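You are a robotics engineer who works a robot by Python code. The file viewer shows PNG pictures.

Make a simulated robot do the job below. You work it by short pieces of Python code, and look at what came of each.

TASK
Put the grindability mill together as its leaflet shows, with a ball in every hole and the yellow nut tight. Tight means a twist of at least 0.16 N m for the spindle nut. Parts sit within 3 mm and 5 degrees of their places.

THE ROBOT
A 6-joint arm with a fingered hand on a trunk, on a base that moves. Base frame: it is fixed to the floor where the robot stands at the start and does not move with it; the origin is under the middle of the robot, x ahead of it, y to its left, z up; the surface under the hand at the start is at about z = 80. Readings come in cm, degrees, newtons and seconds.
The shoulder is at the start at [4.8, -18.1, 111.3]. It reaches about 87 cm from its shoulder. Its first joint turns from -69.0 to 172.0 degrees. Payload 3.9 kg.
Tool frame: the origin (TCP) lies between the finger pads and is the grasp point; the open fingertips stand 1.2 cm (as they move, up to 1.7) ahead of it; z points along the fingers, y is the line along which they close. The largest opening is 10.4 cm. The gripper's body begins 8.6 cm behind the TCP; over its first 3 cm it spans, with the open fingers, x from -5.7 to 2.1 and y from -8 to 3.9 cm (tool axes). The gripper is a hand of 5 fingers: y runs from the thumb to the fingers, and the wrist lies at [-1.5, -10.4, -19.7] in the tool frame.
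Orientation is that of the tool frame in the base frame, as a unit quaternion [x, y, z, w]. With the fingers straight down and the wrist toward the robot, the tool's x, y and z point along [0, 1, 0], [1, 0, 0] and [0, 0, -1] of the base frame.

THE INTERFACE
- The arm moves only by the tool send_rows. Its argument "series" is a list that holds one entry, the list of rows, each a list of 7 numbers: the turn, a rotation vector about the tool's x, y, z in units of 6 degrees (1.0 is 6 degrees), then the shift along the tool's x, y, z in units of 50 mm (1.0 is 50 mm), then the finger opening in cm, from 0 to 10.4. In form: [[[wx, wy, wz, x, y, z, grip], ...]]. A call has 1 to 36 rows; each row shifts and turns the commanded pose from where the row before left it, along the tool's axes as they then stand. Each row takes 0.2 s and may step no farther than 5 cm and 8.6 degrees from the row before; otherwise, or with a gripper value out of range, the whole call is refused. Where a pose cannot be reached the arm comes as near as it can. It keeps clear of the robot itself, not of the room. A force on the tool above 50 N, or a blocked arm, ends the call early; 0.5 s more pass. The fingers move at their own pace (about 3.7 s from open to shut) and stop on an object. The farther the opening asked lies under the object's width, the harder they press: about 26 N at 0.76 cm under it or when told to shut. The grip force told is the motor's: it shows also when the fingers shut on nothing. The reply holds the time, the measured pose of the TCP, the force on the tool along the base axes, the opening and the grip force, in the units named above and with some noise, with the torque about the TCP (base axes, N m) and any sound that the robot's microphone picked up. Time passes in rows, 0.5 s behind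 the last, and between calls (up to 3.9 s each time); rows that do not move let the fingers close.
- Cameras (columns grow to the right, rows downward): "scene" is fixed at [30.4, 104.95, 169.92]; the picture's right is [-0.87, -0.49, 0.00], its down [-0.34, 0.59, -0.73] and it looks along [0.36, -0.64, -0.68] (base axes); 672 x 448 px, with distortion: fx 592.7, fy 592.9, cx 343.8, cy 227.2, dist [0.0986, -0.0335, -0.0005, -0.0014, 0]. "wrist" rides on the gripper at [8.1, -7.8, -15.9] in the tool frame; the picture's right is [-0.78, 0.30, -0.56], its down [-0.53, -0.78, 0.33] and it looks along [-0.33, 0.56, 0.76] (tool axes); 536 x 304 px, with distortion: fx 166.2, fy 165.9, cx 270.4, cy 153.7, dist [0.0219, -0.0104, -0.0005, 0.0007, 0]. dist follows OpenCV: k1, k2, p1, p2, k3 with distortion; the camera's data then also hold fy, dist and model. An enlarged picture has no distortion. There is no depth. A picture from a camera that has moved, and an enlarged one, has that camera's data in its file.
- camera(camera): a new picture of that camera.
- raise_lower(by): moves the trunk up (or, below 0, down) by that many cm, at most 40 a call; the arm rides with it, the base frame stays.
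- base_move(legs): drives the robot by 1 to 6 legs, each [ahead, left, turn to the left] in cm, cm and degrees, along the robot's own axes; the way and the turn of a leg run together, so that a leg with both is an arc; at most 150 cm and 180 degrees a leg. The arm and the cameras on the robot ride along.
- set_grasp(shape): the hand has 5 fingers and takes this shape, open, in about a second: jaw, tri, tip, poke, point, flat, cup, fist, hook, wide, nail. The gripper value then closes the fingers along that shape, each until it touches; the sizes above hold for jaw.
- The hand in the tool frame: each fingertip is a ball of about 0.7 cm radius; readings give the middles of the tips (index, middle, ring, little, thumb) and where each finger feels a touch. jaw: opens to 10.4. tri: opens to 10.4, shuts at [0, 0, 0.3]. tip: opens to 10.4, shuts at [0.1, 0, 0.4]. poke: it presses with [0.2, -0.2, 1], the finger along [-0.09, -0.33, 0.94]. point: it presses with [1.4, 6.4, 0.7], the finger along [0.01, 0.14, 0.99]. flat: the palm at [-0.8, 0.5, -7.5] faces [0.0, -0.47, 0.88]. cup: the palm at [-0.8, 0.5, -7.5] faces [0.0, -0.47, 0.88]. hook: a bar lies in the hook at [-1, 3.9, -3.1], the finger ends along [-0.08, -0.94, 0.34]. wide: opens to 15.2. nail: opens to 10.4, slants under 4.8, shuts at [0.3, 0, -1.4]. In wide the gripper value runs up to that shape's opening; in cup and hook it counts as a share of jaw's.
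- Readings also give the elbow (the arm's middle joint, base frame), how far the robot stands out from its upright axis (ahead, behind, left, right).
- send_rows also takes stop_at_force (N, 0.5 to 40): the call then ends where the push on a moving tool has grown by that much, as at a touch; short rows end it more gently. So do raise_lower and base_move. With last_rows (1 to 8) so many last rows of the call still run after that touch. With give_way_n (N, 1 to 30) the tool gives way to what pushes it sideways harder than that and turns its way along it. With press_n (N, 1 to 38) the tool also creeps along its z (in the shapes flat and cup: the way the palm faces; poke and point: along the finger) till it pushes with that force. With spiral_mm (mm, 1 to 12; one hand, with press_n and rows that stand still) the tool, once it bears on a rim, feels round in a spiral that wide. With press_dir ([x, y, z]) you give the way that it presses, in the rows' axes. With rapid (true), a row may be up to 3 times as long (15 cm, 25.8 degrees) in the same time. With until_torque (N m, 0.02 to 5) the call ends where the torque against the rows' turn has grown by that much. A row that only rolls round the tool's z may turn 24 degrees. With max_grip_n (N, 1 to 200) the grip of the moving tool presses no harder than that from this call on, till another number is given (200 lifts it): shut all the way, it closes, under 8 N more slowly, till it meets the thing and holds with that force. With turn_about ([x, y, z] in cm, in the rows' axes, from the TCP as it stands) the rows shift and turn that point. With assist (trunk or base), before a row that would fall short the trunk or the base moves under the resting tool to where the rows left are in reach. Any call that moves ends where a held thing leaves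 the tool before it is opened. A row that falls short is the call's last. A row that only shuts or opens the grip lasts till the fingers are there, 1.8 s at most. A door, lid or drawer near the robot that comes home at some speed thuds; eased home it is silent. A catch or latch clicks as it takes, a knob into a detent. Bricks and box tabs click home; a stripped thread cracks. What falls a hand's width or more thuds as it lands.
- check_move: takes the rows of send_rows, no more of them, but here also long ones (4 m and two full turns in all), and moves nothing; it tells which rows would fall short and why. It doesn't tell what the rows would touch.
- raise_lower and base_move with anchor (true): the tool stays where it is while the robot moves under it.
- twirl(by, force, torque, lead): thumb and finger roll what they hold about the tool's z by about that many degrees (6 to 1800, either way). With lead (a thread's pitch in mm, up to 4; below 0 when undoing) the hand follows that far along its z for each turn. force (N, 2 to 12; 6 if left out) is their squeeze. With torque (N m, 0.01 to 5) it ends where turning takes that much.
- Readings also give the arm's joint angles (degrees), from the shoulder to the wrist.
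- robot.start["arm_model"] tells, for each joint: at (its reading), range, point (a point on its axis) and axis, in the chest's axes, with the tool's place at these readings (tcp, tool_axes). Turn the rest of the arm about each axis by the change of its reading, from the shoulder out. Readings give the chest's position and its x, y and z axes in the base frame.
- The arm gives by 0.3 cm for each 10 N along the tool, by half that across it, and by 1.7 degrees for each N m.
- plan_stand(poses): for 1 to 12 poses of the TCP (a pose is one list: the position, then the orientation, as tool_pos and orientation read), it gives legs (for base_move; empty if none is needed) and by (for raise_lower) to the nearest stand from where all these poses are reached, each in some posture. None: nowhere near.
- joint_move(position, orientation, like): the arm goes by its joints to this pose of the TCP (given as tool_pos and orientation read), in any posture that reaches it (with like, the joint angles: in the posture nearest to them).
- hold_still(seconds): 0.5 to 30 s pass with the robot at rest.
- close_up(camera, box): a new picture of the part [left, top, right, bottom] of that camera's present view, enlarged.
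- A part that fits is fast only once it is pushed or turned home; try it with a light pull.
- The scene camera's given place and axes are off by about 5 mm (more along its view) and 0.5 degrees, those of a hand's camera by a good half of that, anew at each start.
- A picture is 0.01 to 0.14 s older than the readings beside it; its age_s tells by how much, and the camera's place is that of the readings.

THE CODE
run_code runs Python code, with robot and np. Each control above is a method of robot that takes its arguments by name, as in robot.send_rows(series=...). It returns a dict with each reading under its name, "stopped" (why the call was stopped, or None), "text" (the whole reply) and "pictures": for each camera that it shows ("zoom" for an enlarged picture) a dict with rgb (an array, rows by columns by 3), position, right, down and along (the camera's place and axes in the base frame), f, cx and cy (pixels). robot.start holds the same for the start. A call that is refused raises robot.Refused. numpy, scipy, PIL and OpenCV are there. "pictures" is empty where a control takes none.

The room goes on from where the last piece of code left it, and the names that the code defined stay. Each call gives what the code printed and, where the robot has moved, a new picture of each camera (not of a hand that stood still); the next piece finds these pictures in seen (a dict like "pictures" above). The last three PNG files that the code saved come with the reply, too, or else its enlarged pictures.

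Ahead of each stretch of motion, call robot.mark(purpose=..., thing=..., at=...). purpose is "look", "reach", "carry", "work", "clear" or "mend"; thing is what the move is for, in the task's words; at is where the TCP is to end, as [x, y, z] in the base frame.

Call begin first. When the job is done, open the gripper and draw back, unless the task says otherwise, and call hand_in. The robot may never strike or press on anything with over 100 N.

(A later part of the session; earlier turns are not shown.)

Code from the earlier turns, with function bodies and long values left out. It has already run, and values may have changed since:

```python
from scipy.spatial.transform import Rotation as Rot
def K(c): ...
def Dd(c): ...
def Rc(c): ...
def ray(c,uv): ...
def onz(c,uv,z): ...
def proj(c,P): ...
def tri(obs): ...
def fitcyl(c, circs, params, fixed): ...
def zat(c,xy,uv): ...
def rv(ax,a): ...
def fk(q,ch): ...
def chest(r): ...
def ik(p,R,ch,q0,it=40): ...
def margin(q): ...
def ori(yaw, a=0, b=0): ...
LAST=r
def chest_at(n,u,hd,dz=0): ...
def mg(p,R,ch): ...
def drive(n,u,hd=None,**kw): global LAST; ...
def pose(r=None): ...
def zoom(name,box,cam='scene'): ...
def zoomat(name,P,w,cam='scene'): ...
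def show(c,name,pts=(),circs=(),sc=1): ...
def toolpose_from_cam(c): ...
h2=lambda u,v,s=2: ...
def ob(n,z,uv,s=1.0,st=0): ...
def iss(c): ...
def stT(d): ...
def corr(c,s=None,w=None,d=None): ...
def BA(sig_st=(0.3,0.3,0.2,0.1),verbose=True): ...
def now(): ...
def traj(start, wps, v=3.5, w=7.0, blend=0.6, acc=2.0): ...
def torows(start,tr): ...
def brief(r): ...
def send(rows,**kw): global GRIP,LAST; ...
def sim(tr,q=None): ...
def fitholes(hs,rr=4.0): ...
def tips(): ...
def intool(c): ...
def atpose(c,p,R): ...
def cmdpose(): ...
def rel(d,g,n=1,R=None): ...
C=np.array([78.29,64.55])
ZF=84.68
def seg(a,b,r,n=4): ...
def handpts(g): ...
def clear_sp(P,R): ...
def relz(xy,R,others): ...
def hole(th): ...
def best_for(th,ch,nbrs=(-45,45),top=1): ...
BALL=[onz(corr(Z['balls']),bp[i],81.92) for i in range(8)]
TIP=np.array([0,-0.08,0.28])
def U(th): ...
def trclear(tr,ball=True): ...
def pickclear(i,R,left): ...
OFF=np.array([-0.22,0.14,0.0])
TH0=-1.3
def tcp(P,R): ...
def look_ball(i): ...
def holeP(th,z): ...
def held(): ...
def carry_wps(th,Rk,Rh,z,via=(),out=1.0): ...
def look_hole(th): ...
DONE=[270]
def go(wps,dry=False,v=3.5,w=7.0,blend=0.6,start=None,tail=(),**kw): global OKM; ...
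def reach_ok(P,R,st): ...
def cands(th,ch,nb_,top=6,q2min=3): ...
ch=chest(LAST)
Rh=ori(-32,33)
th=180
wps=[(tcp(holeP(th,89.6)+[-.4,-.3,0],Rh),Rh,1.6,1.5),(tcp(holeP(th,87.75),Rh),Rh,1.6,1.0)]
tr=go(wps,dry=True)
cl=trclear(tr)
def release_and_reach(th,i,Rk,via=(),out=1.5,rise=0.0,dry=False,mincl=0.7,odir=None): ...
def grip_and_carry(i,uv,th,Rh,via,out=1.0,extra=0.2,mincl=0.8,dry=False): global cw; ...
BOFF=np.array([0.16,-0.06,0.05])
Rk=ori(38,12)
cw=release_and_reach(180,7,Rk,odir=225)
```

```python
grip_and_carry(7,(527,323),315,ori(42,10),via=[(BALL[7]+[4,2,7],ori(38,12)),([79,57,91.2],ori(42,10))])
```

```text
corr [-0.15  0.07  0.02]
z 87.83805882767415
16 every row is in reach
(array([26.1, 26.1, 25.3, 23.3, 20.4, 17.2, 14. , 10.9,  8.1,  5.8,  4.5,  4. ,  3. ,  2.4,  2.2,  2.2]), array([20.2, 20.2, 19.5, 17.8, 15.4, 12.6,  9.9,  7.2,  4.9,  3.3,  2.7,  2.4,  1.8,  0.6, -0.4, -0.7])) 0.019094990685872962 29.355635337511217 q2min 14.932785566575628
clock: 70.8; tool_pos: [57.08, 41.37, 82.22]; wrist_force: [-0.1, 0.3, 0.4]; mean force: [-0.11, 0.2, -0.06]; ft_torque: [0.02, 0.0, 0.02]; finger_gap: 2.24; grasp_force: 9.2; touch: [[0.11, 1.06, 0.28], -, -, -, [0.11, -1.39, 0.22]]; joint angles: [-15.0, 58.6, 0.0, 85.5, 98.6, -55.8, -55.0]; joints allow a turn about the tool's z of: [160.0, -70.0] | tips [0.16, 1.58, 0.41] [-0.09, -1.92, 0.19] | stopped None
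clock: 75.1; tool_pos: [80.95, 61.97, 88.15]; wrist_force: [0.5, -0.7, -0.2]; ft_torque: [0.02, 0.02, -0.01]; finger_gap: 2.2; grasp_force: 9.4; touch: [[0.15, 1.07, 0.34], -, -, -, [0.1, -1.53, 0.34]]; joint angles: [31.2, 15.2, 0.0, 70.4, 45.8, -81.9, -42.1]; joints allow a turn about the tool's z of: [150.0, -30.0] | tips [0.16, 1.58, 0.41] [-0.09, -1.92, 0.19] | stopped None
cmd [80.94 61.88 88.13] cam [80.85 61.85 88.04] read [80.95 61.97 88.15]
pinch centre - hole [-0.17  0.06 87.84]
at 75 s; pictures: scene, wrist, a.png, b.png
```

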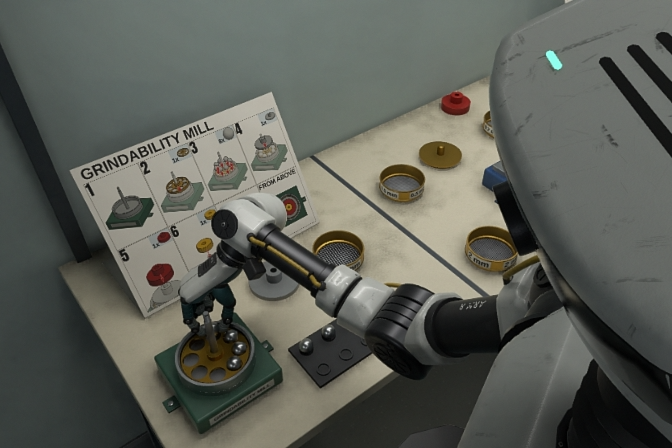

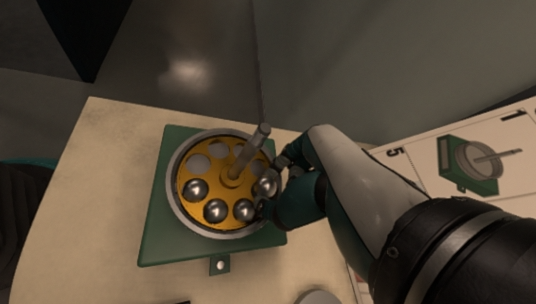

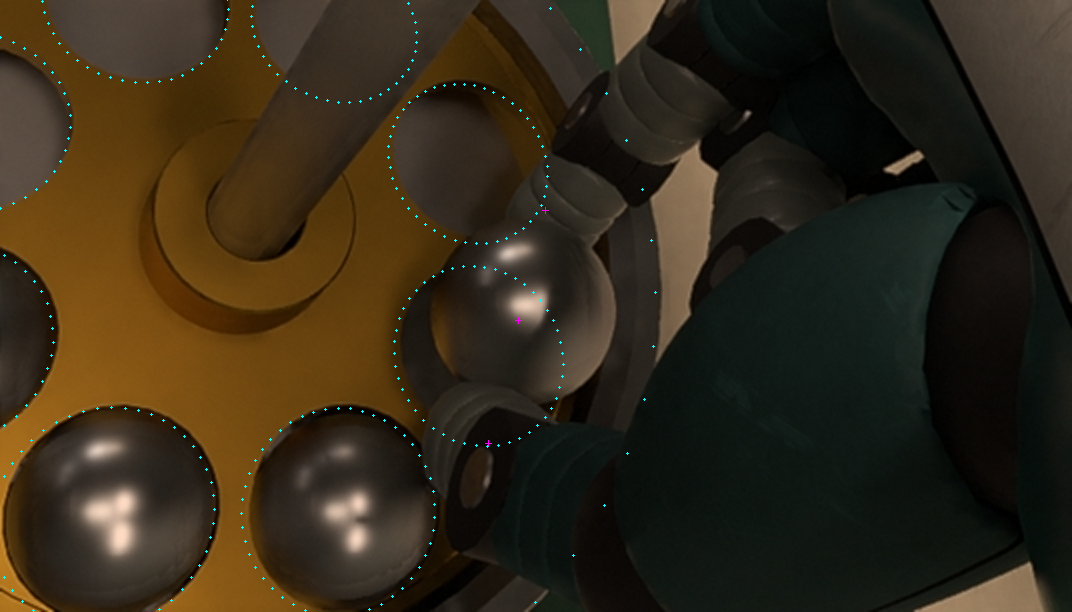

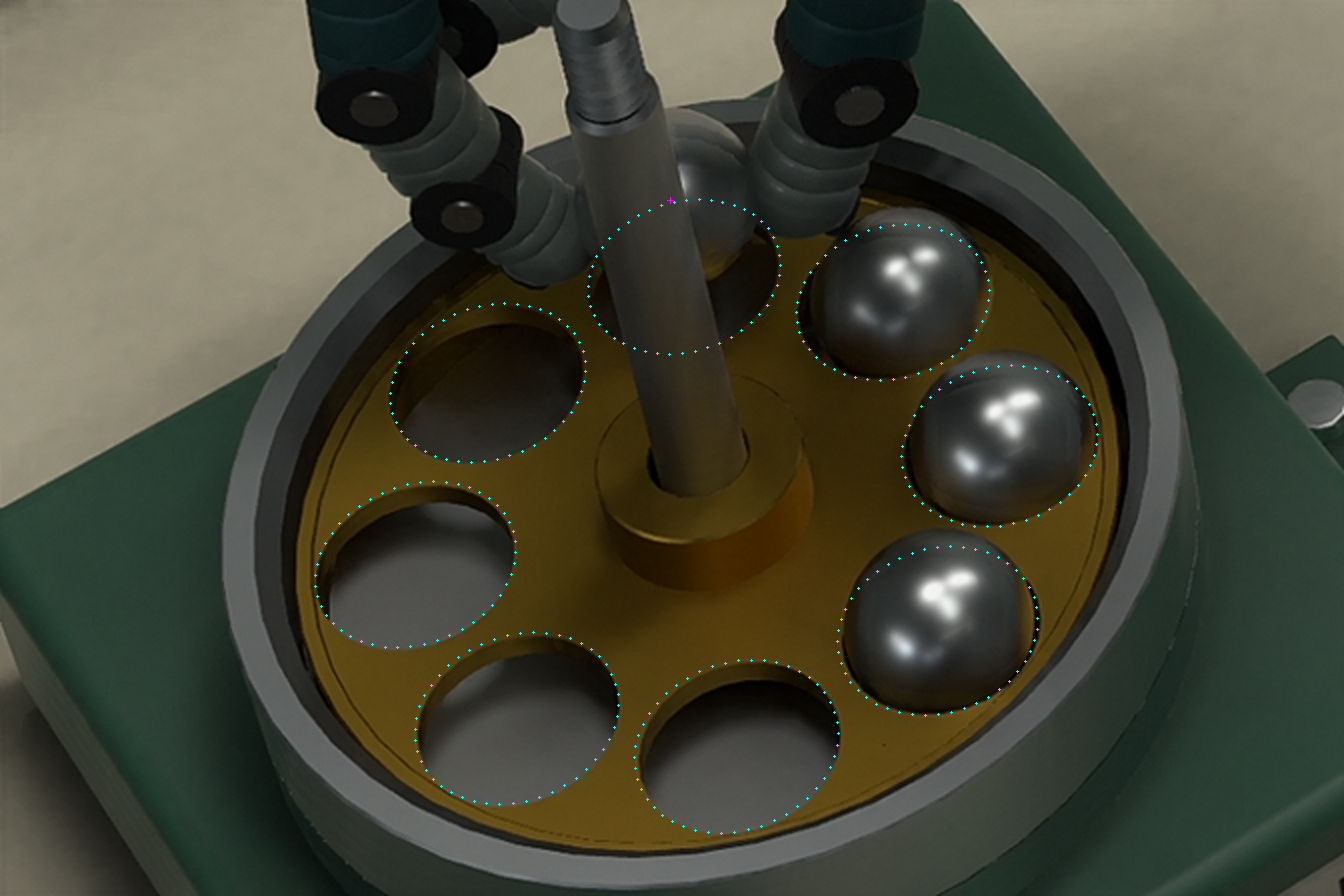

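```python
Rk=ori(33,10);print(pickclear(3,Rk,[0,1,2,3]));BOFF=np.array([0.06,-0.03,0.05])
cw=release_and_reach(315,3,Rk,via=[([79,57,91.2],ori(42,10))],odir=290)
```

```text
1.0502700088504724
17 every row is in reach
(array([ 2.9,  3.5,  4. ,  4.5,  5.8,  8. , 10.7, 13.7, 16.7, 19.9, 22.8, 24.4, 25. , 25.1, 25.1, 25.1, 25.1]), array([ 0.2,  1.4,  2.6,  2.9,  3. ,  4.2,  6.4,  8.8, 11.6, 14.6, 17.4, 18.8, 19.2, 19.2, 19.2, 19.2, 19.2])) 0.017745274790859702 29.388126297048927 maxstep 6.744781280736873 [ -3.21  52.4   76.49  90.02 -60.56 -53.17]
clock: 76.4; tool_pos: [80.98, 61.9, 88.22]; wrist_force: [2.2, 1.1, 1.8]; mean force: [1.14, 0.24, 0.44]; ft_torque: [0.0, 0.01, 0.01]; finger_gap: 2.82; grasp_force: 0.1; touch: [-, -, -, -, [0.28, -2.46, 1.24]]; joint angles: [31.5, 15.2, 0.0, 70.1, 45.8, -81.9, -42.2]; joints allow a turn about the tool's z of: [150.0, -30.0] | tips [-0.02, 1.92, 0.42] [0.0, -2.27, 0.32] | stopped None
clock: 80.7; tool_pos: [61.9, 39.32, 82.31]; wrist_force: [-0.2, 0.1, -0.7]; ft_torque: [-0.01, 0.02, 0.01]; finger_gap: 3.83; grasp_force: 0.1; joint angles: [-3.6, 52.7, 0.0, 77.6, 89.7, -60.2, -52.6]; joints allow a turn about the tool's z of: [200.0, -40.0] | tips [-0.07, 2.61, 0.39] [0.07, -2.58, 0.25] | stopped None
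cmd [61.93 39.46 82.19] cam [61.94 39.38 82.2 ] read [61.9  39.32 82.31]
at 81 s; pictures: scene, wrist, a.png, b.png, c.png
```

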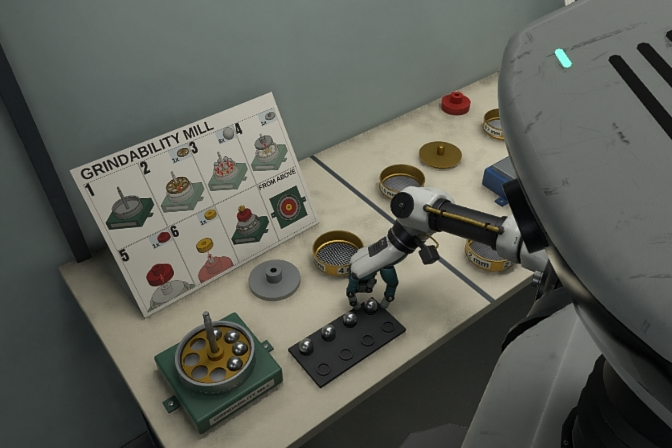

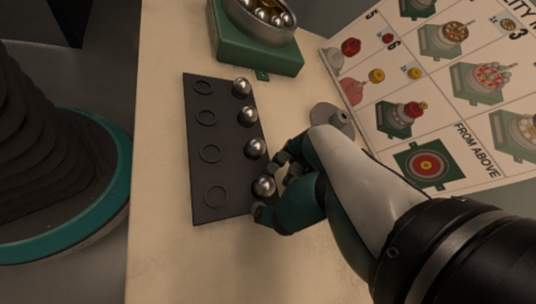

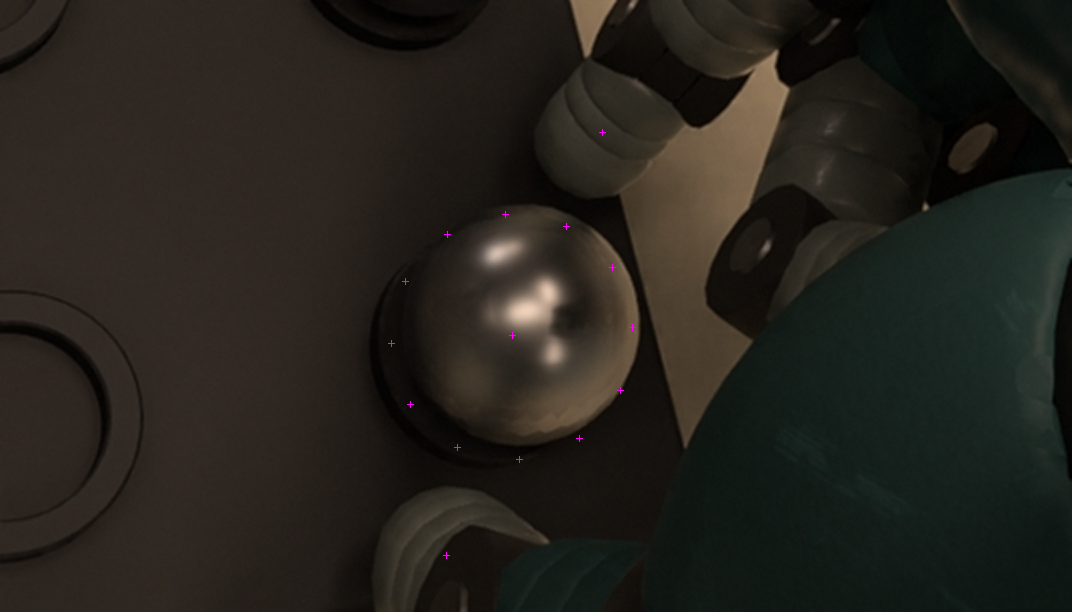

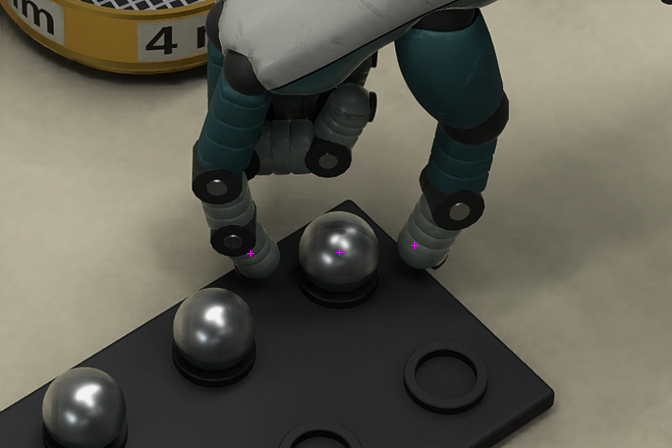

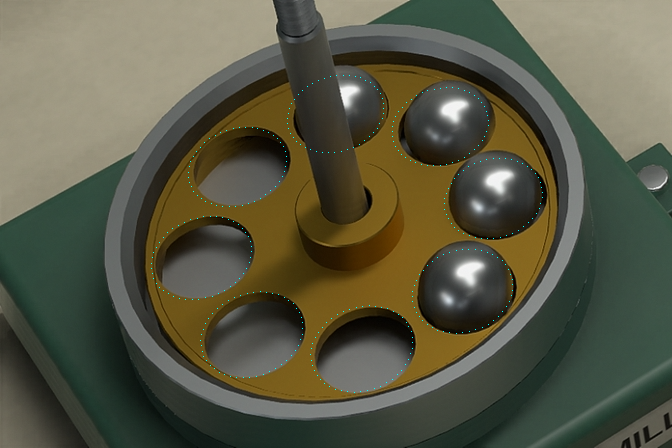

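```python
CC=np.array([78.29,64.47])
for y,a in [(45,10),(55,10),(65,10)]:
    R=ori(y,a);z=relz(hole(-1),R,[hole(314)]);print(y,a,z,clear_sp(np.r_[hole(-1),z],R),mg(np.r_[hole(-1),88],R,ch))
grip_and_carry(3,(521,325),0,ori(55,10),via=[(BALL[3]+[4,2,7],ori(35,10)),([83,58.5,91.2],ori(52,10))],extra=0.25)
```

```text
45 10 87.61477390996198 1.5151303208252374 33.71368673496049
55 10 87.81468943909086 1.913104938226539 30.014673269372935
65 10 87.88916598487765 2.254348321110162 21.00260290810261
corr [-0.05  0.13  0.04]
z 88.06863040723516
17 every row is in reach
(array([25.1, 25.1, 24.5, 22.7, 20.1, 17.1, 14. , 11.1,  8.5,  6.6,  5.8,  5.1,  3.7,  2.9,  2.2,  2. ,  2. ]), array([19.2, 19.2, 18.7, 17.2, 15.1, 12.5,  9.7,  7.2,  5. ,  3.4,  2.9,  2.6,  2.4,  1.9,  0.8, -0.1, -0.5])) 0.014335746270089938 26.576320853182082 q2min 11.443296711592074
clock: 82.0; tool_pos: [61.79, 39.56, 82.31]; wrist_force: [-0.9, 0.3, 0.0]; mean force: [0.11, 0.04, 0.01]; ft_torque: [0.01, 0.0, -0.02]; finger_gap: 2.2; grasp_force: 9.0; touch: [[-0.02, 1.17, 0.33], -, -, -, [0.01, -1.4, 0.15]]; joint angles: [-4.0, 52.7, 0.0, 78.2, 89.6, -59.9, -52.2]; joints allow a turn about the tool's z of: [210.0, -50.0] | tips [0.14, 1.54, 0.4] [0.06, -1.92, 0.28] | stopped None
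clock: 86.5; tool_pos: [82.4, 64.33, 88.39]; wrist_force: [-0.1, -0.4, -0.7]; ft_torque: [-0.01, -0.03, -0.05]; finger_gap: 2.07; grasp_force: 9.1; touch: [[0.07, 1.24, 0.38], -, -, -, [0.02, -1.47, 0.27]]; joint angles: [40.3, 11.9, 0.0, 57.1, 45.7, -86.2, -55.8]; joints allow a turn about the tool's z of: [150.0, -10.0] | tips [-0.06, 1.68, 0.37] [0.06, -1.92, 0.28] | stopped None
cmd [82.23 64.4  88.41] cam [82.53 64.22 88.39] read [82.4  64.33 88.39]
pinch centre - hole [ 0.05 -0.18 88.09]
at 86 s; pictures: scene, wrist, a.png, b.png
```

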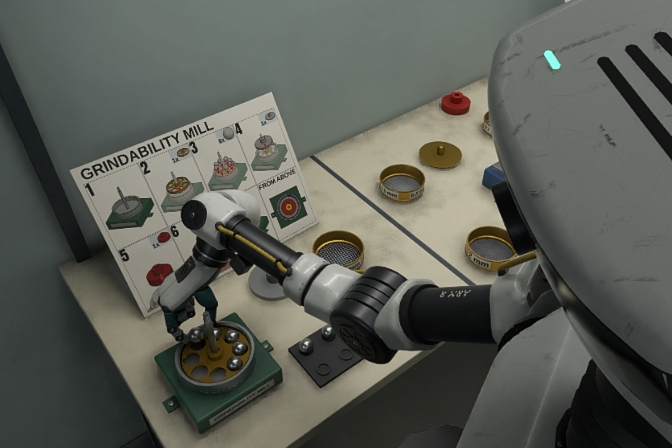

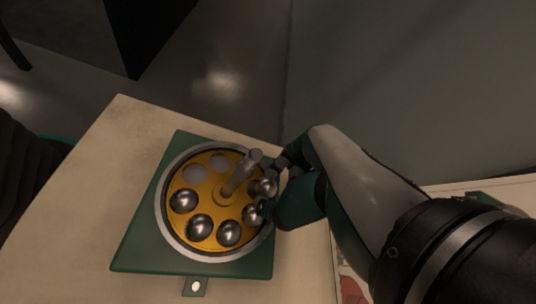

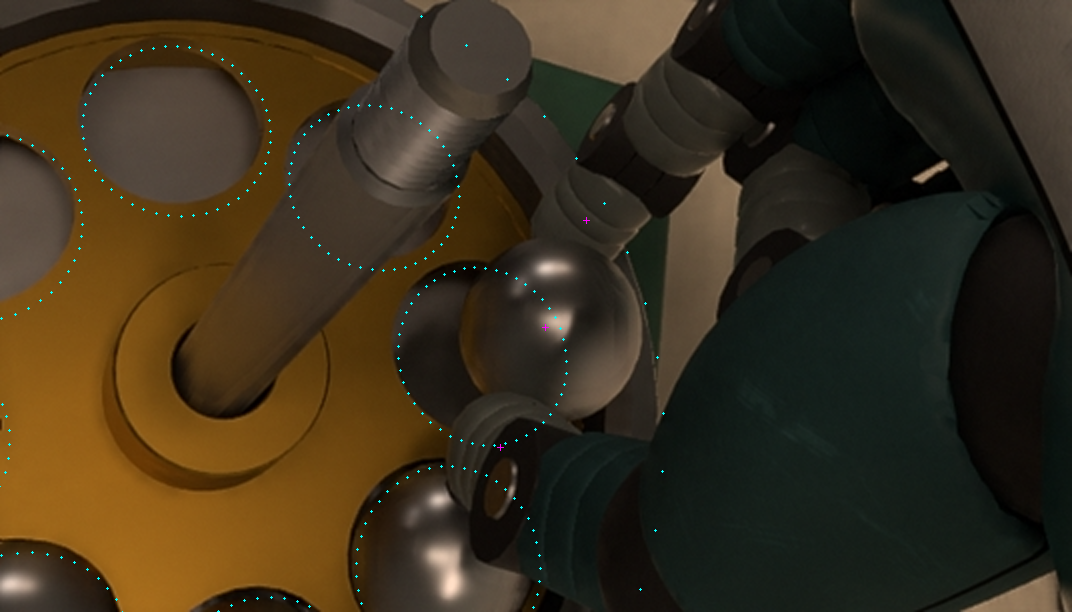

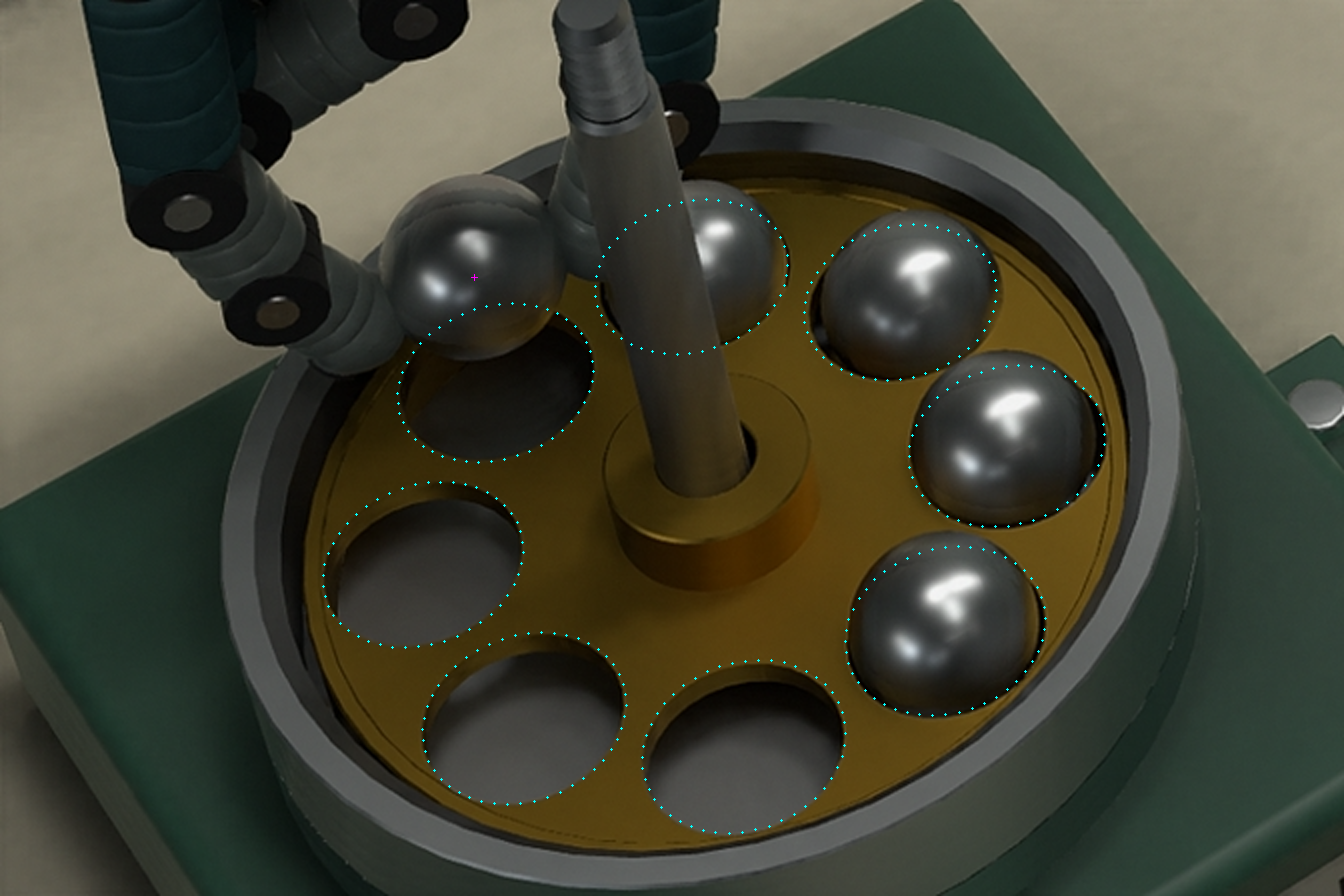

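```python
Rk=ori(33,10);print(pickclear(2,Rk,[0,1,2]))
cw=release_and_reach(0,2,Rk,via=[([83,58.5,91.2],ori(52,10))],odir=330)
def turned(dh,dx=0,dy=0):
    ch=chest(LAST);o=np.r_[LAST['robot x, y, heading'][:2],0];Rz=Rot.from_euler('z',dh,degrees=True).as_matrix()
    return (o+Rz@(ch[0]-o)+[dx,dy,0],Rz@ch[1])
print('now 90',cands(90,turned(0),[45,135],q2min=0))
for dh in (6,10,14):
    print(dh);print(cands(90,turned(dh),[45,135],top=4,q2min=3.5));print(cands(135,turned(dh),[180],top=2,q2min=3.5))
```

```text
1.079258810161732
16 every row is in reach
(array([ 2.3,  3. ,  4.4,  5.5,  5.5,  6.3,  8.3, 10.9, 13.9, 17. , 19.2, 20. , 20.2, 20.2, 20.2, 20.2]), array([ 0.5,  1.8,  2.8,  3. ,  2.7,  2.8,  4.2,  6.3,  8.9, 11.8, 13.7, 14.2, 14.3, 14.3, 14.3, 14.3])) 0.018290493254195375 26.626995718055298 maxstep 8.25420491139144 [ -2.49  47.25  83.25  80.79 -60.77 -44.89]
clock: 87.8; tool_pos: [82.3, 64.28, 88.47]; wrist_force: [0.2, 1.9, 1.1]; mean force: [0.11, 0.55, 0.23]; ft_torque: [-0.02, 0.01, -0.02]; finger_gap: 3.19; grasp_force: 0.1; touch: [-, -, -, -, [-0.36, -2.49, 1.13]]; joint angles: [40.2, 11.9, 0.0, 57.4, 45.6, -86.3, -55.6]; joints allow a turn about the tool's z of: [150.0, -10.0] | tips [0.03, 2.13, 0.47] [-0.05, -2.33, 0.19] | stopped None
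clock: 92.1; tool_pos: [63.72, 44.13, 82.12]; wrist_force: [0.2, -0.8, -0.4]; ft_torque: [-0.06, 0.02, 0.01]; finger_gap: 3.77; grasp_force: 0.1; joint angles: [-3.1, 47.5, 0.0, 84.3, 80.5, -60.2, -44.4]; joints allow a turn about the tool's z of: [180.0, -60.0] | tips [0.02, 2.65, 0.4] [-0.04, -2.72, 0.29] | stopped None
cmd [63.78 44.08 82.17] cam [63.81 44.01 82.15] read [63.72 44.13 82.12]
now 90 [[  1.83  60.   -35.   -15.    87.47   0.91   4.26  25.34]]
6
[[  0.78  50.   -20.     0.    87.55   1.23   5.2   26.61]
 [  1.2   60.   -20.     0.    87.55   0.86   9.01  30.76]
 [  1.32  60.   -28.     0.    87.55   0.87   6.24  27.67]
 [  1.53  40.     0.    15.    88.1    0.92   5.09  19.66]]
[[  1.29  60.   -28.     0.    87.87   1.37   8.69  29.91]
 [  1.32  60.   -35.     0.    87.87   2.07   5.88  27.64]]
10
[[  0.78  50.   -20.     0.    87.55   1.23  10.61  32.43]
 [  0.78  20.     0.    15.    87.67   0.92   8.07  21.97]
 [  0.78  40.   -20.     0.    87.68   1.16   6.37  27.81]
 [  0.9   50.   -28.     0.    87.55   1.23   6.64  28.09]]
[[  1.06  50.   -28.     0.    87.74   1.29   8.74  27.82]
 [  1.08  50.   -20.    15.    87.41   1.3    4.82  25.33]]
14
[[  0.68  40.   -28.     0.    87.68   1.62   7.06  28.5 ]
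 [  0.78  50.   -20.     0.    87.55   1.23  16.43  33.29]
 [  0.78  20.     0.    15.    87.67   0.92  13.67  22.04]
 [  0.78  40.   -20.     0.    87.68   1.16  11.89  33.78]]
[[  0.67  40.   -28.     0.    87.48   1.22   8.64  27.02]
 [  1.03  50.   -35.     0.    87.74   2.03  10.15  25.5 ]]
at 92 s; pictures: scene, wrist, a.png, b.png, c.png
```

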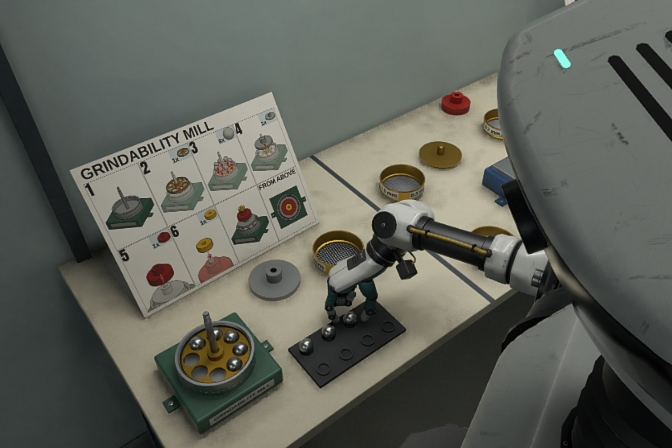

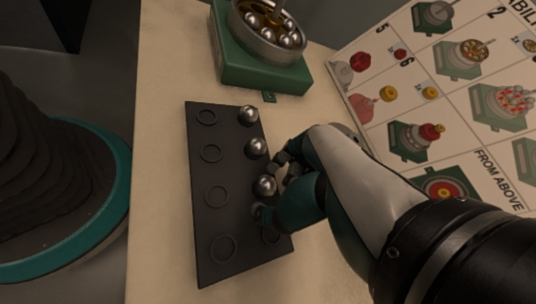

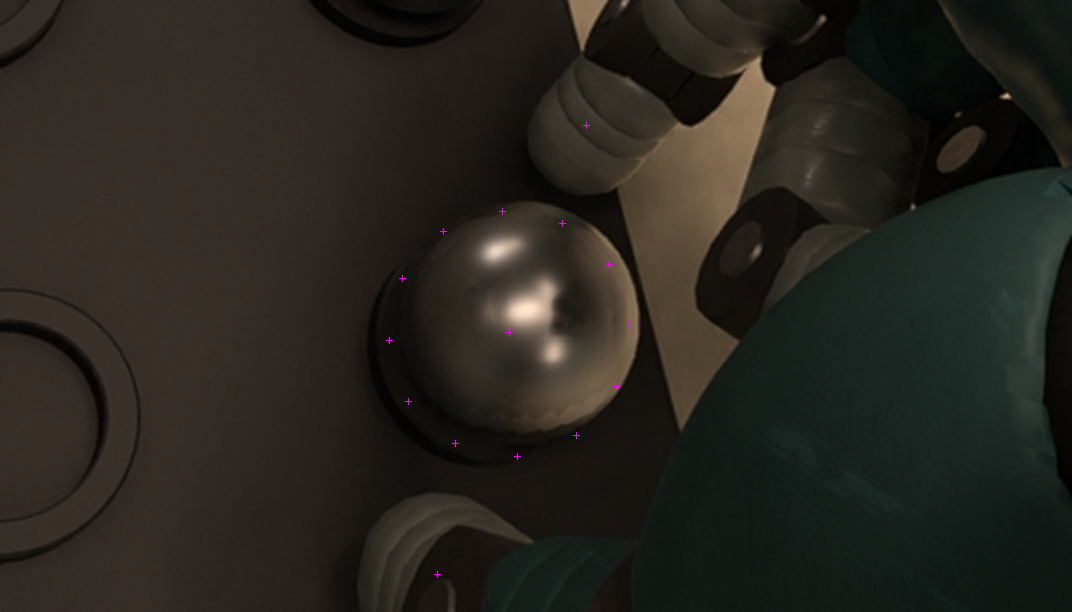

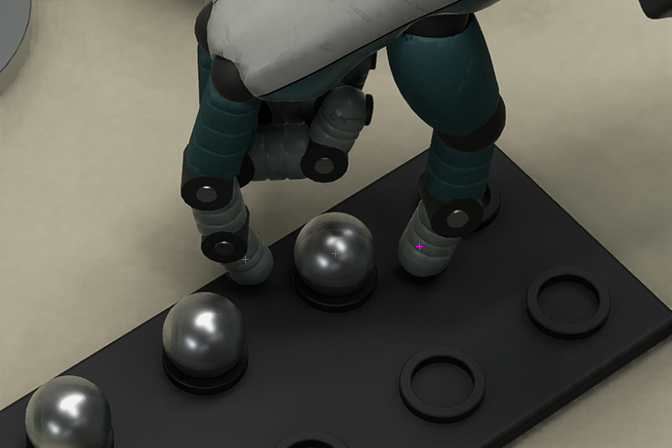

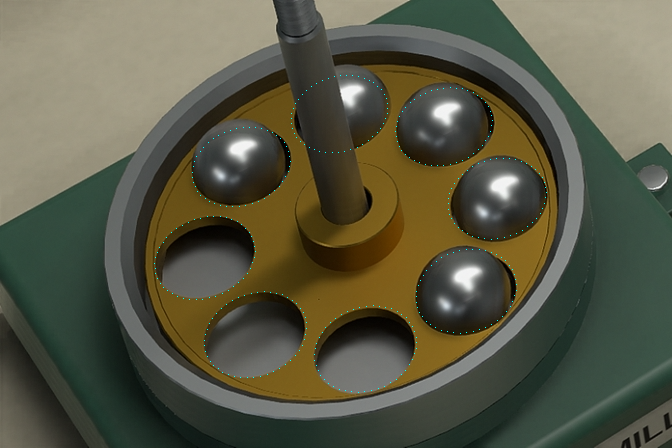

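```python
for y,a in [(80,10),(85,10),(85,5)]:
    grip_and_carry(2,(520,319),45,ori(y,a),via=[(BALL[2]+[4,2,7],ori(38,10)),([83.5,58.5,91],ori(68,10)),([84.5,65,90.8],ori(y-3,a))],extra=0.25,dry=True)
```

```text
corr [0.08 0.12 0.05]
z 87.80817693036148
17 would fall short: row 11 (row 11: the arm is stretched; short by 1.7 cm and 2.0 degrees; another posture of the arm reaches the last pose; with assist the robot looks for a place from which the rows are in reach)
(array([20.2, 20.1, 19.5, 17.6, 14.9, 11.9,  9. ,  6.7,  5.2,  5. ,  4.8,  3.9,  3.1,  1.7,  1.2,  1.1,  1.1]), array([14.3, 14.2, 13.7, 12.2, 10.3,  7.8,  5.4,  3.5,  2.6,  2.5,  2.4,  2.3,  2.2,  1.7,  0.5, -0.4, -0.7])) 1.1007796660810925 0.0 q2min 6.836853743831835
NOT MOVED
corr [0.08 0.12 0.05]
z 87.80764604428391
17 would fall short: row 11, 12 (row 11: the arm is stretched; short by 2.3 cm and 4.0 degrees; the last pose is in reach with the trunk moved by -15.0 cm; with assist the robot looks for a place from which the rows are in reach)
(array([20.2, 20.1, 19.5, 17.5, 14.8, 11.8,  8.9,  6.5,  5.1,  5. ,  4.8,  4. ,  3.3,  2. ,  1.5,  1.4,  1.4]), array([14.3, 14.2, 13.7, 12.2, 10.3,  7.7,  5.3,  3.4,  2.6,  2.5,  2.4,  2.3,  2.2,  1.7,  0.5, -0.4, -0.7])) 2.1687353006185965 13.618171563492739 q2min 6.467252653445677
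NOT MOVED
corr [0.08 0.12 0.05]
z 87.80917172088195
18 would fall short: row 11 (row 11: the arm is stretched; short by 0.3 cm and 0.0 degrees; another posture of the arm reaches the last pose; with assist the robot looks for a place from which the rows are in reach)
(array([20.2, 20.2, 19.6, 17.9, 15.5, 12.6,  9.9,  7.4,  5.6,  5. ,  5.1,  4.4,  3.8,  3. ,  1.7,  1.3,  1.2,  1.2]), array([14.3, 14.3, 13.8, 12.5, 10.8,  8.4,  6. ,  4.1,  2.8,  2.6,  2.5,  2.4,  2.3,  2.2,  1.5,  0.4, -0.4, -0.7])) 0.4189616655698399 12.618094982829186 q2min 6.915019651752956
NOT MOVED
at 92 s; pictures: scene, wrist
```

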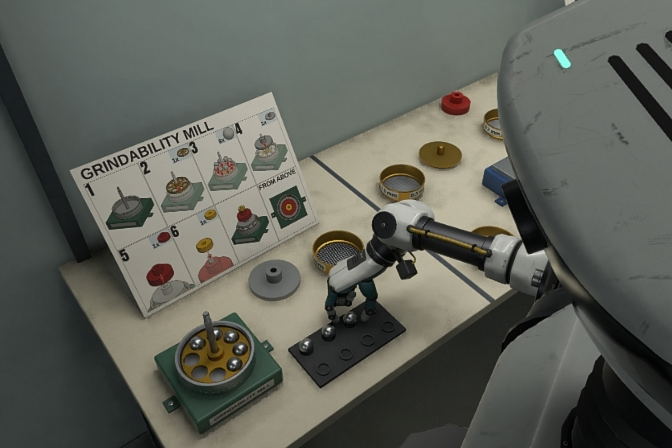

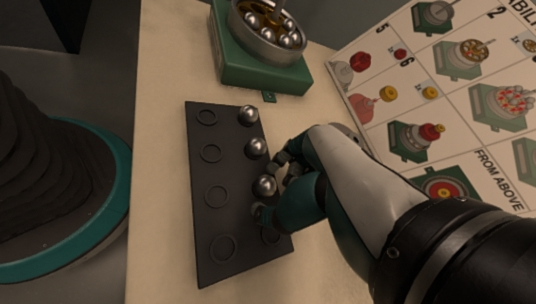

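```python
p,R=cmdpose();B=onz(cw,h2(520,319),81.95);d=B-R@TIP-p
send(rel(d,1.6)+rel([0,0,0],1.6,3),max_grip_n=9)
if held():
    robot.mark(purpose='carry',thing='ball',at=tcp(holeP(45,87.8),ori(80,8)).round(1).tolist())
    p,R=cmdpose()
    go([(p+[0,0,3],Rk,1.6,1.5),(p+[4,1,7.5],ori(38,10),1.6),(np.array([77,46.5,91.5]),ori(52,9),1.6)])
    LAST=robot.base_move(legs=[[0,0,8.5]]);brief(LAST);print(LAST['robot x, y, heading'])
    p,R=cmdpose();print(p,now()[0],pose()[0])
    cw=atpose(zoomat('wh',np.r_[C,86],130,'wrist'),p,R)
    show(cw,'a',[],[(holeP(t,ZF+1.24)+OFF,1.35) for t in range(0,360,45)]+[(np.r_[C,86.68]+OFF,6.5)],sc=2)
    ft=p+np.array(LAST['fingertips'])@R.T;m=(ft[0]+ft[4])/2
    show(corr(zoomat('sh',m,80)),'b',[m-OFF])
```

```text
clock: 93.4; tool_pos: [63.85, 44.11, 82.21]; wrist_force: [-0.3, -0.6, 0.0]; mean force: [-0.55, -0.13, 0.15]; ft_torque: [-0.02, -0.03, 0.03]; finger_gap: 2.32; grasp_force: 9.4; touch: [[0.01, 1.24, 0.27], -, -, -, [-0.03, -1.29, 0.19]]; joint angles: [-3.0, 47.3, 0.0, 84.6, 80.0, -60.3, -44.1]; joints allow a turn about the tool's z of: [180.0, -60.0] | tips [0.06, 1.69, 0.38] [0.04, -1.86, 0.25] | stopped None
clock: 96.4; tool_pos: [76.98, 46.55, 91.5]; wrist_force: [-0.1, 0.0, -0.5]; ft_torque: [-0.02, 0.0, -0.01]; finger_gap: 2.31; grasp_force: 9.1; touch: [[0.06, 1.23, 0.29], -, -, -, [-0.09, -1.26, 0.28]]; joint angles: [37.3, 32.8, 0.0, 57.7, 63.3, -90.8, -62.1]; joints allow a turn about the tool's z of: [180.0, -10.0] | tips [0.04, 1.77, 0.32] [0.03, -1.8, 0.27] | stopped None
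clock: 97.6; tool_pos: [82.22, 54.39, 91.48]; wrist_force: [-0.4, -0.4, -0.8]; ft_torque: [-0.03, -0.02, 0.02]; finger_gap: 2.31; grasp_force: 9.0; touch: [[0.08, 1.26, 0.32], -, -, -, [0.04, -1.25, 0.19]]; joint angles: [37.1, 32.9, 0.0, 57.8, 63.3, -90.8, -62.1] | tips [0.04, 1.77, 0.32] [0.03, -1.8, 0.27] | stopped None
[25.31, 86.24, 8.9]
[82.21 54.45 91.44] [82.11 54.28 91.37] [82.22 54.39 91.48]
at 98 s; pictures: scene, wrist, a.png, b.png
```

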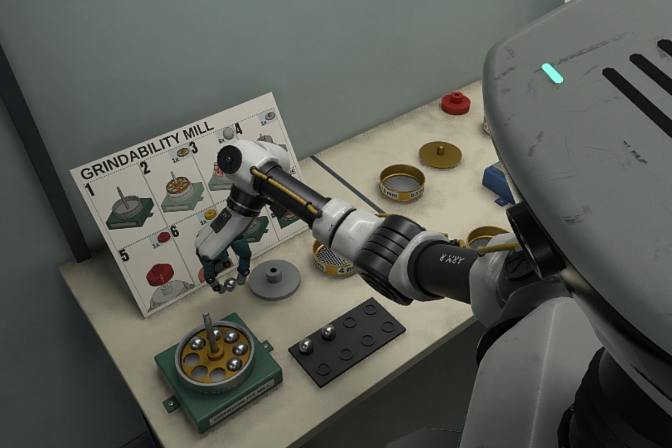

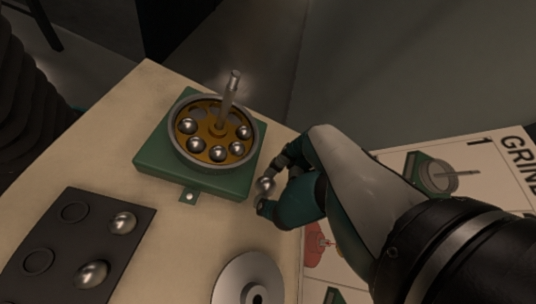

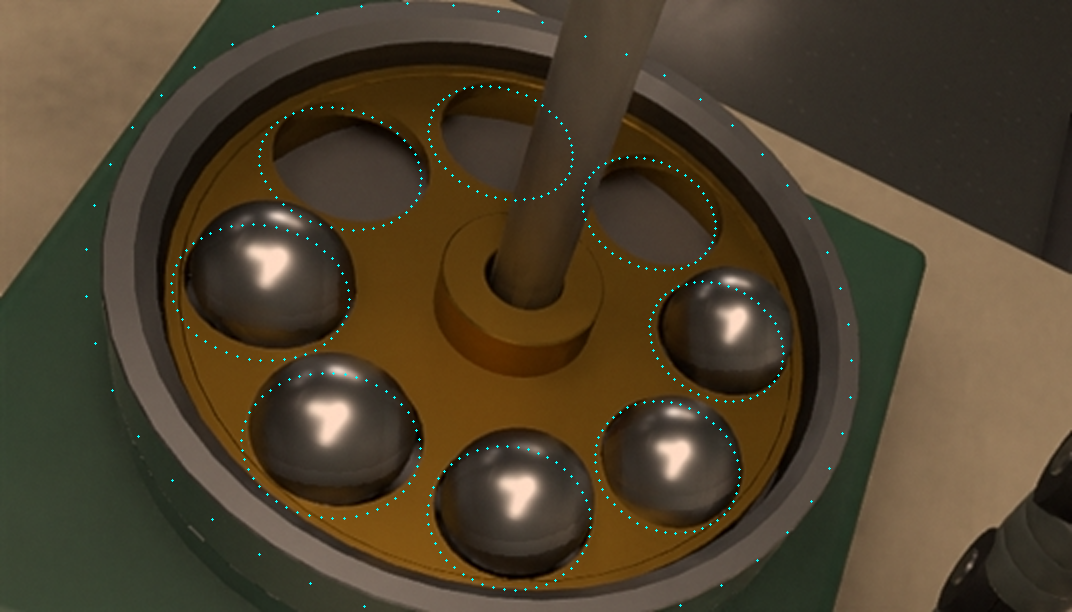

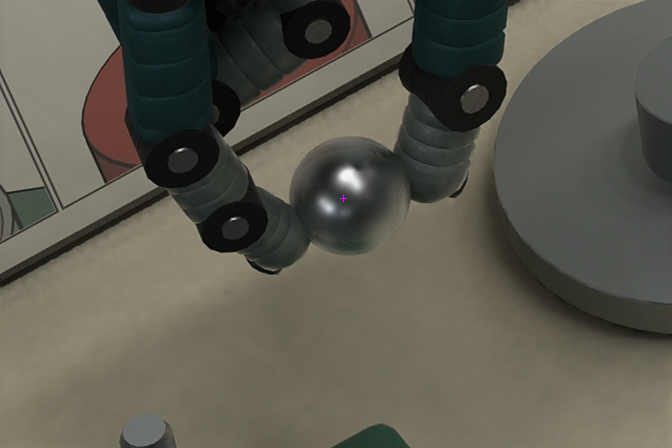

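```python
OFF=np.array([-0.13,0.2,0.0]);ch=chest(LAST);th=45;Rh=ori(85,7);z=relz(hole(th+TH0),Rh,[hole(t+TH0) for t in DONE])+0.25
wps=[(tcp([83.6,64.5,90.6],ori(78,6)),ori(78,6),1.6,3),(tcp(holeP(th,90.2)+0.6*U(th),Rh),Rh,1.6,2.5),(tcp(holeP(th,89.2),Rh),Rh,1.6,1.6),(tcp(holeP(th,z),Rh),Rh,1.6,1.0)]
tr=go(wps,dry=True);cl=trclear(tr);print(cl);print(sim(tr)[:,:8])
if OKM and cl[0].min()>0.9:
    go(wps);cw=look_hole(th)
```

```text
9 every row is in reach
(array([7. , 5.4, 4.4, 3.3, 2.7, 1.8, 1.4, 1.3, 1.3]), array([ 3.9,  2.9,  2.3,  2.1,  1.9,  1.4,  0.4, -0.4, -0.7]))
[[ 38.58  31.58  55.56  62.   -91.08 -64.24   0.    23.92]
 [ 39.4   28.76  56.02  59.76 -92.55 -66.33   0.    22.45]
 [ 40.71  25.24  55.78  56.83 -94.18 -69.21   0.    20.82]
 [ 42.02  21.82  55.12  53.96 -95.67 -72.18   0.    19.33]
 [ 41.98  19.08  56.07  52.13 -97.82 -74.24   0.    17.18]
 [ 40.85  17.5   57.76  51.42 -99.68 -75.45   0.    15.32]
 [ 40.12  17.11  57.34  51.17 -99.38 -76.77   0.01  15.62]
 [ 40.18  16.92  55.67  50.79 -98.32 -78.02   0.02  16.68]
 [ 40.34  16.82  54.82  50.62 -97.87 -78.54   0.01  17.13]]
clock: 99.8; tool_pos: [81.03, 67.56, 87.91]; wrist_force: [0.6, -0.1, 0.0]; ft_torque: [0.01, 0.0, 0.01]; finger_gap: 2.13; grasp_force: 8.7; touch: [[0.03, 1.2, 0.31], -, -, -, [0.13, -1.31, 0.18]]; joint angles: [39.5, 16.8, 0.0, 57.0, 50.9, -98.5, -77.6]; joints allow a turn about the tool's z of: [200.0, -20.0] | tips [0.04, 1.61, 0.36] [0.15, -1.73, 0.24] | stopped None
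cmd [81.08 67.51 88.06] cam [81.1  67.47 88.13] read [81.03 67.56 87.91]
pinch centre - hole [-0.1   0.02 87.78]
at 100 s; pictures: scene, wrist, a.png, b.png
```

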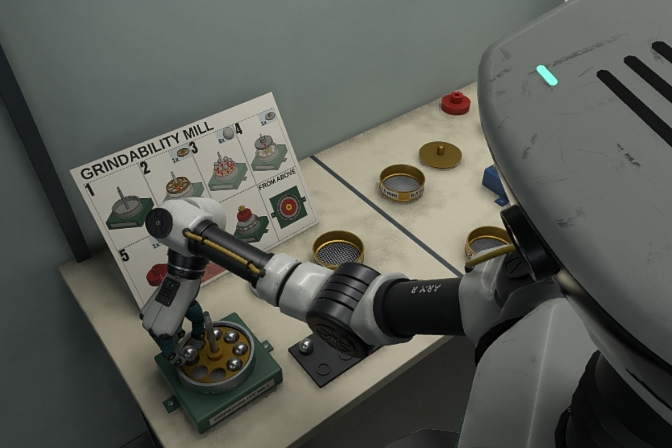

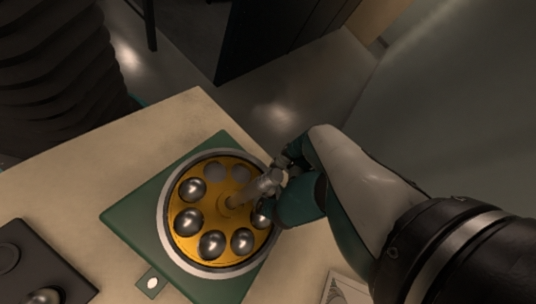

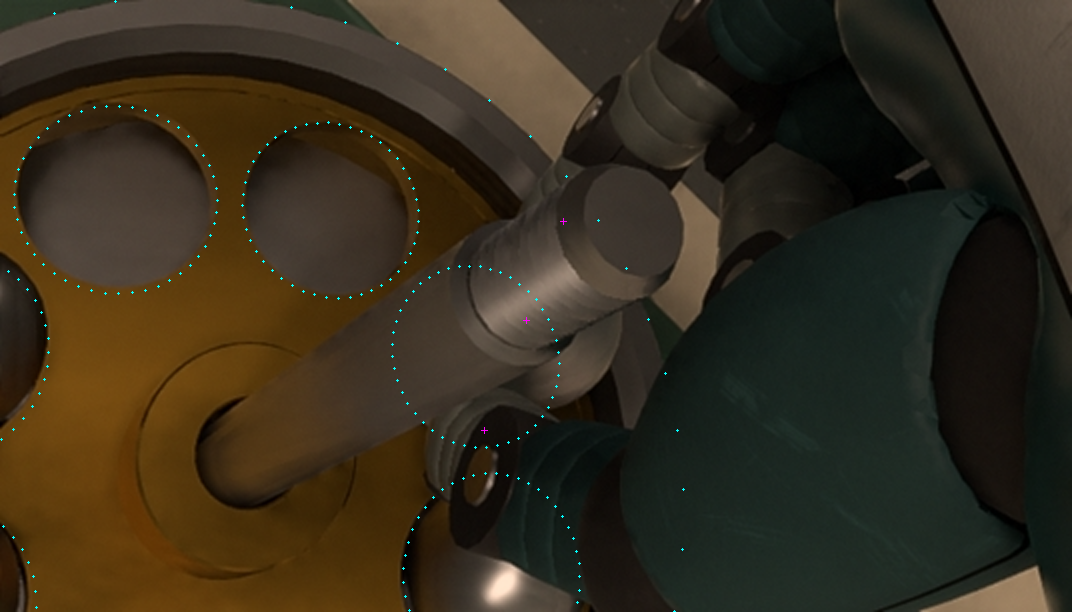

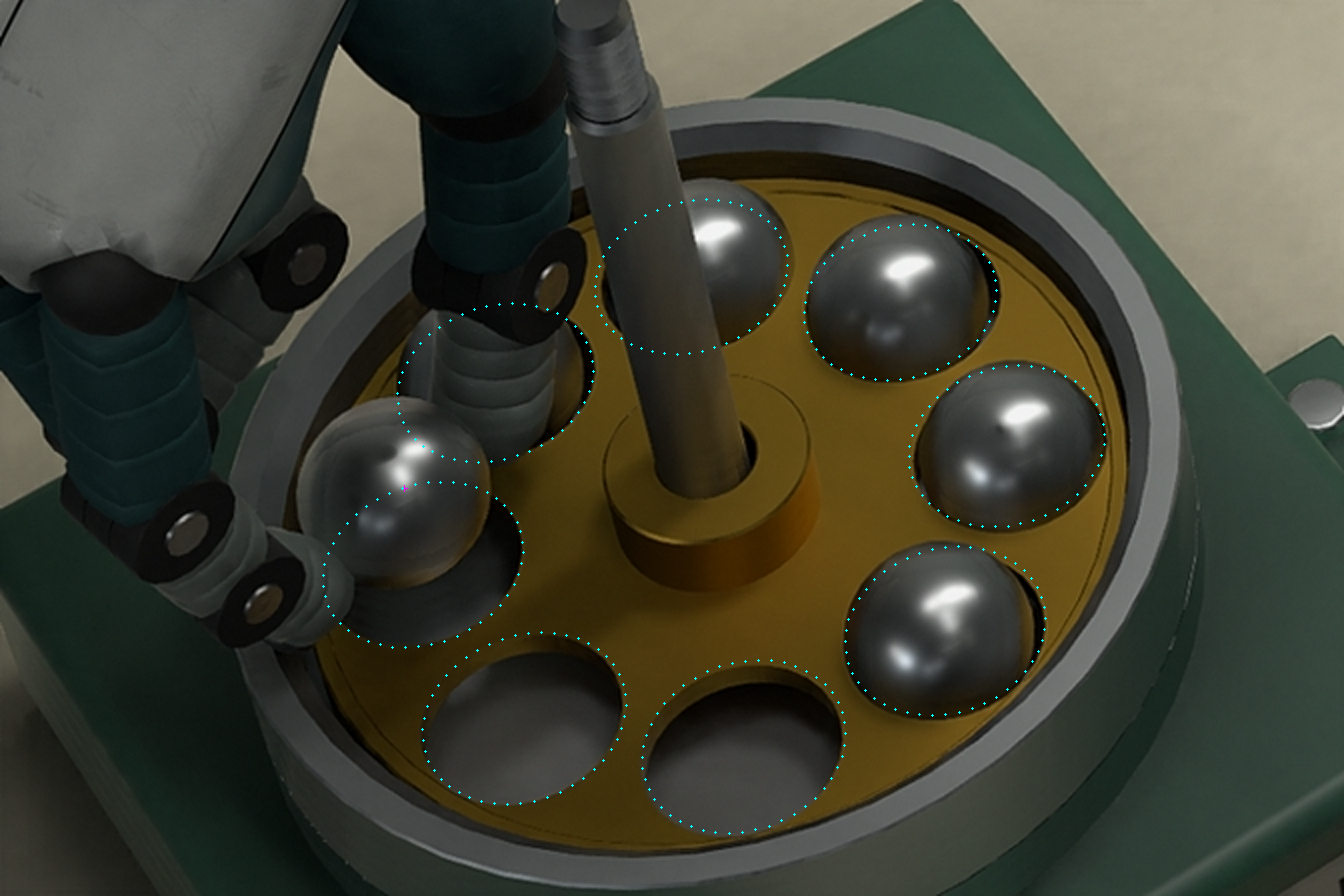

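```python
OFF=np.array([-0.18,0.16,0.0]);BOFF=np.array([0.02,0.03,0.05])
via=[([83.6,63,91],ori(75,6)),([80,55.5,91],ori(62,8))]
for i,y,a in [(1,45,10),(1,48,5),(1,40,10),(0,40,0),(0,45,0),(0,40,-10)]:
    print(i,y,a,pickclear(i,ori(y,a),[0,1]));release_and_reach(45,i,ori(y,a),via=via,odir=10,out=1.0,dry=True)
```

```text
1 45 10 0.4500188956375105
17 every row is in reach
(array([ 1.4,  1.8,  2.4,  3.7,  3.7,  3.7,  4.7,  5.9,  7.8, 10.2, 12.7, 14.3, 14.8, 15. , 15. , 15. , 15. ]), array([0.1, 1.4, 2.5, 2.9, 2.9, 2.9, 2.7, 2.8, 3.9, 5.6, 7.6, 8.9, 9.1, 9.1, 9.1, 9.1, 9.1])) 0.016767463594857156 15.317909555631303 maxstep 10.213759809146609 [-10.82  53.58  86.74  89.59 -56.79 -49.85]
NOT MOVED
1 48 5 0.24017562184900199
17 every row is in reach
(array([ 1.4,  1.8,  2.4,  3.7,  3.7,  3.7,  4.7,  5.8,  7.7, 10.1, 12.6, 14.2, 14.8, 14.9, 14.9, 14.9, 14.9]), array([0.1, 1.4, 2.5, 2.9, 2.9, 2.9, 2.7, 2.8, 3.9, 5.5, 7.6, 8.8, 9. , 9. , 9. , 9. , 9. ])) 0.016767463594857156 15.317909555631303 maxstep 11.604368750470428 [-13.67  54.39  90.45  86.91 -53.11 -51.48]
NOT MOVED
1 40 10 0.6912710782763442
17 every row is in reach
(array([ 1.4,  1.8,  2.4,  3.7,  3.7,  3.7,  4.7,  6. ,  7.8, 10.3, 12.8, 14.4, 14.9, 15. , 15. , 15. , 15. ]), array([0.1, 1.4, 2.5, 2.9, 2.9, 2.9, 2.7, 2.9, 3.9, 5.6, 7.7, 8.9, 9.2, 9.2, 9.1, 9.1, 9.1])) 0.016767463594857156 15.317909555631303 maxstep 11.819571472729372 [-13.71  54.6   89.19  88.41 -51.74 -43.94]
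NOT MOVED
0 40 0 0.6702687239381666
16 every row is in reach
(array([ 1.4,  1.8,  2.4,  3.7,  3.7,  3.7,  4.4,  4.9,  6.1,  8. ,  9.4, 10. , 10.1, 10.1, 10.1, 10.1]), array([0.1, 1.4, 2.6, 2.9, 2.9, 2.9, 2.6, 2.2, 2.4, 3.5, 4.1, 4.4, 4.3, 4.2, 4.2, 4.2])) 0.016767463594857156 15.317909555631303 maxstep 12.84614957385777 [-14.9   45.63 100.39  62.73 -49.26 -31.56]
NOT MOVED
0 45 0 0.44662532841256364
16 every row is in reach
(array([ 1.4,  1.8,  2.4,  3.7,  3.7,  3.7,  4.4,  4.8,  6. ,  8. ,  9.4, 10. , 10.2, 10.2, 10.2, 10.2]), array([0.1, 1.4, 2.6, 2.9, 2.9, 2.9, 2.6, 2.2, 2.4, 3.4, 4.1, 4.4, 4.3, 4.3, 4.3, 4.3])) 0.016767463594857156 15.317909555631303 maxstep 12.30916542774251 [-13.32  46.19  98.81  67.37 -51.72 -38.7 ]
NOT MOVED
0 40 -10 0.7578247496150288
16 every row is in reach
(array([ 1.4,  1.8,  2.5,  4. ,  3.6,  3.9,  4.5,  4.8,  5.9,  7.6,  9.1,  9.9, 10.1, 10.1, 10.1, 10.1]), array([0.2, 1.5, 2.6, 2.9, 2.9, 2.8, 2.6, 2.2, 2.4, 3.3, 4. , 4.3, 4.2, 4.2, 4.2, 4.2])) 0.01841110827907299 15.222446772104988 maxstep 13.492876915007756 [-18.96  41.75 105.26  46.35 -44.9  -27.46]
NOT MOVED
at 100 s; pictures: scene, wrist
```

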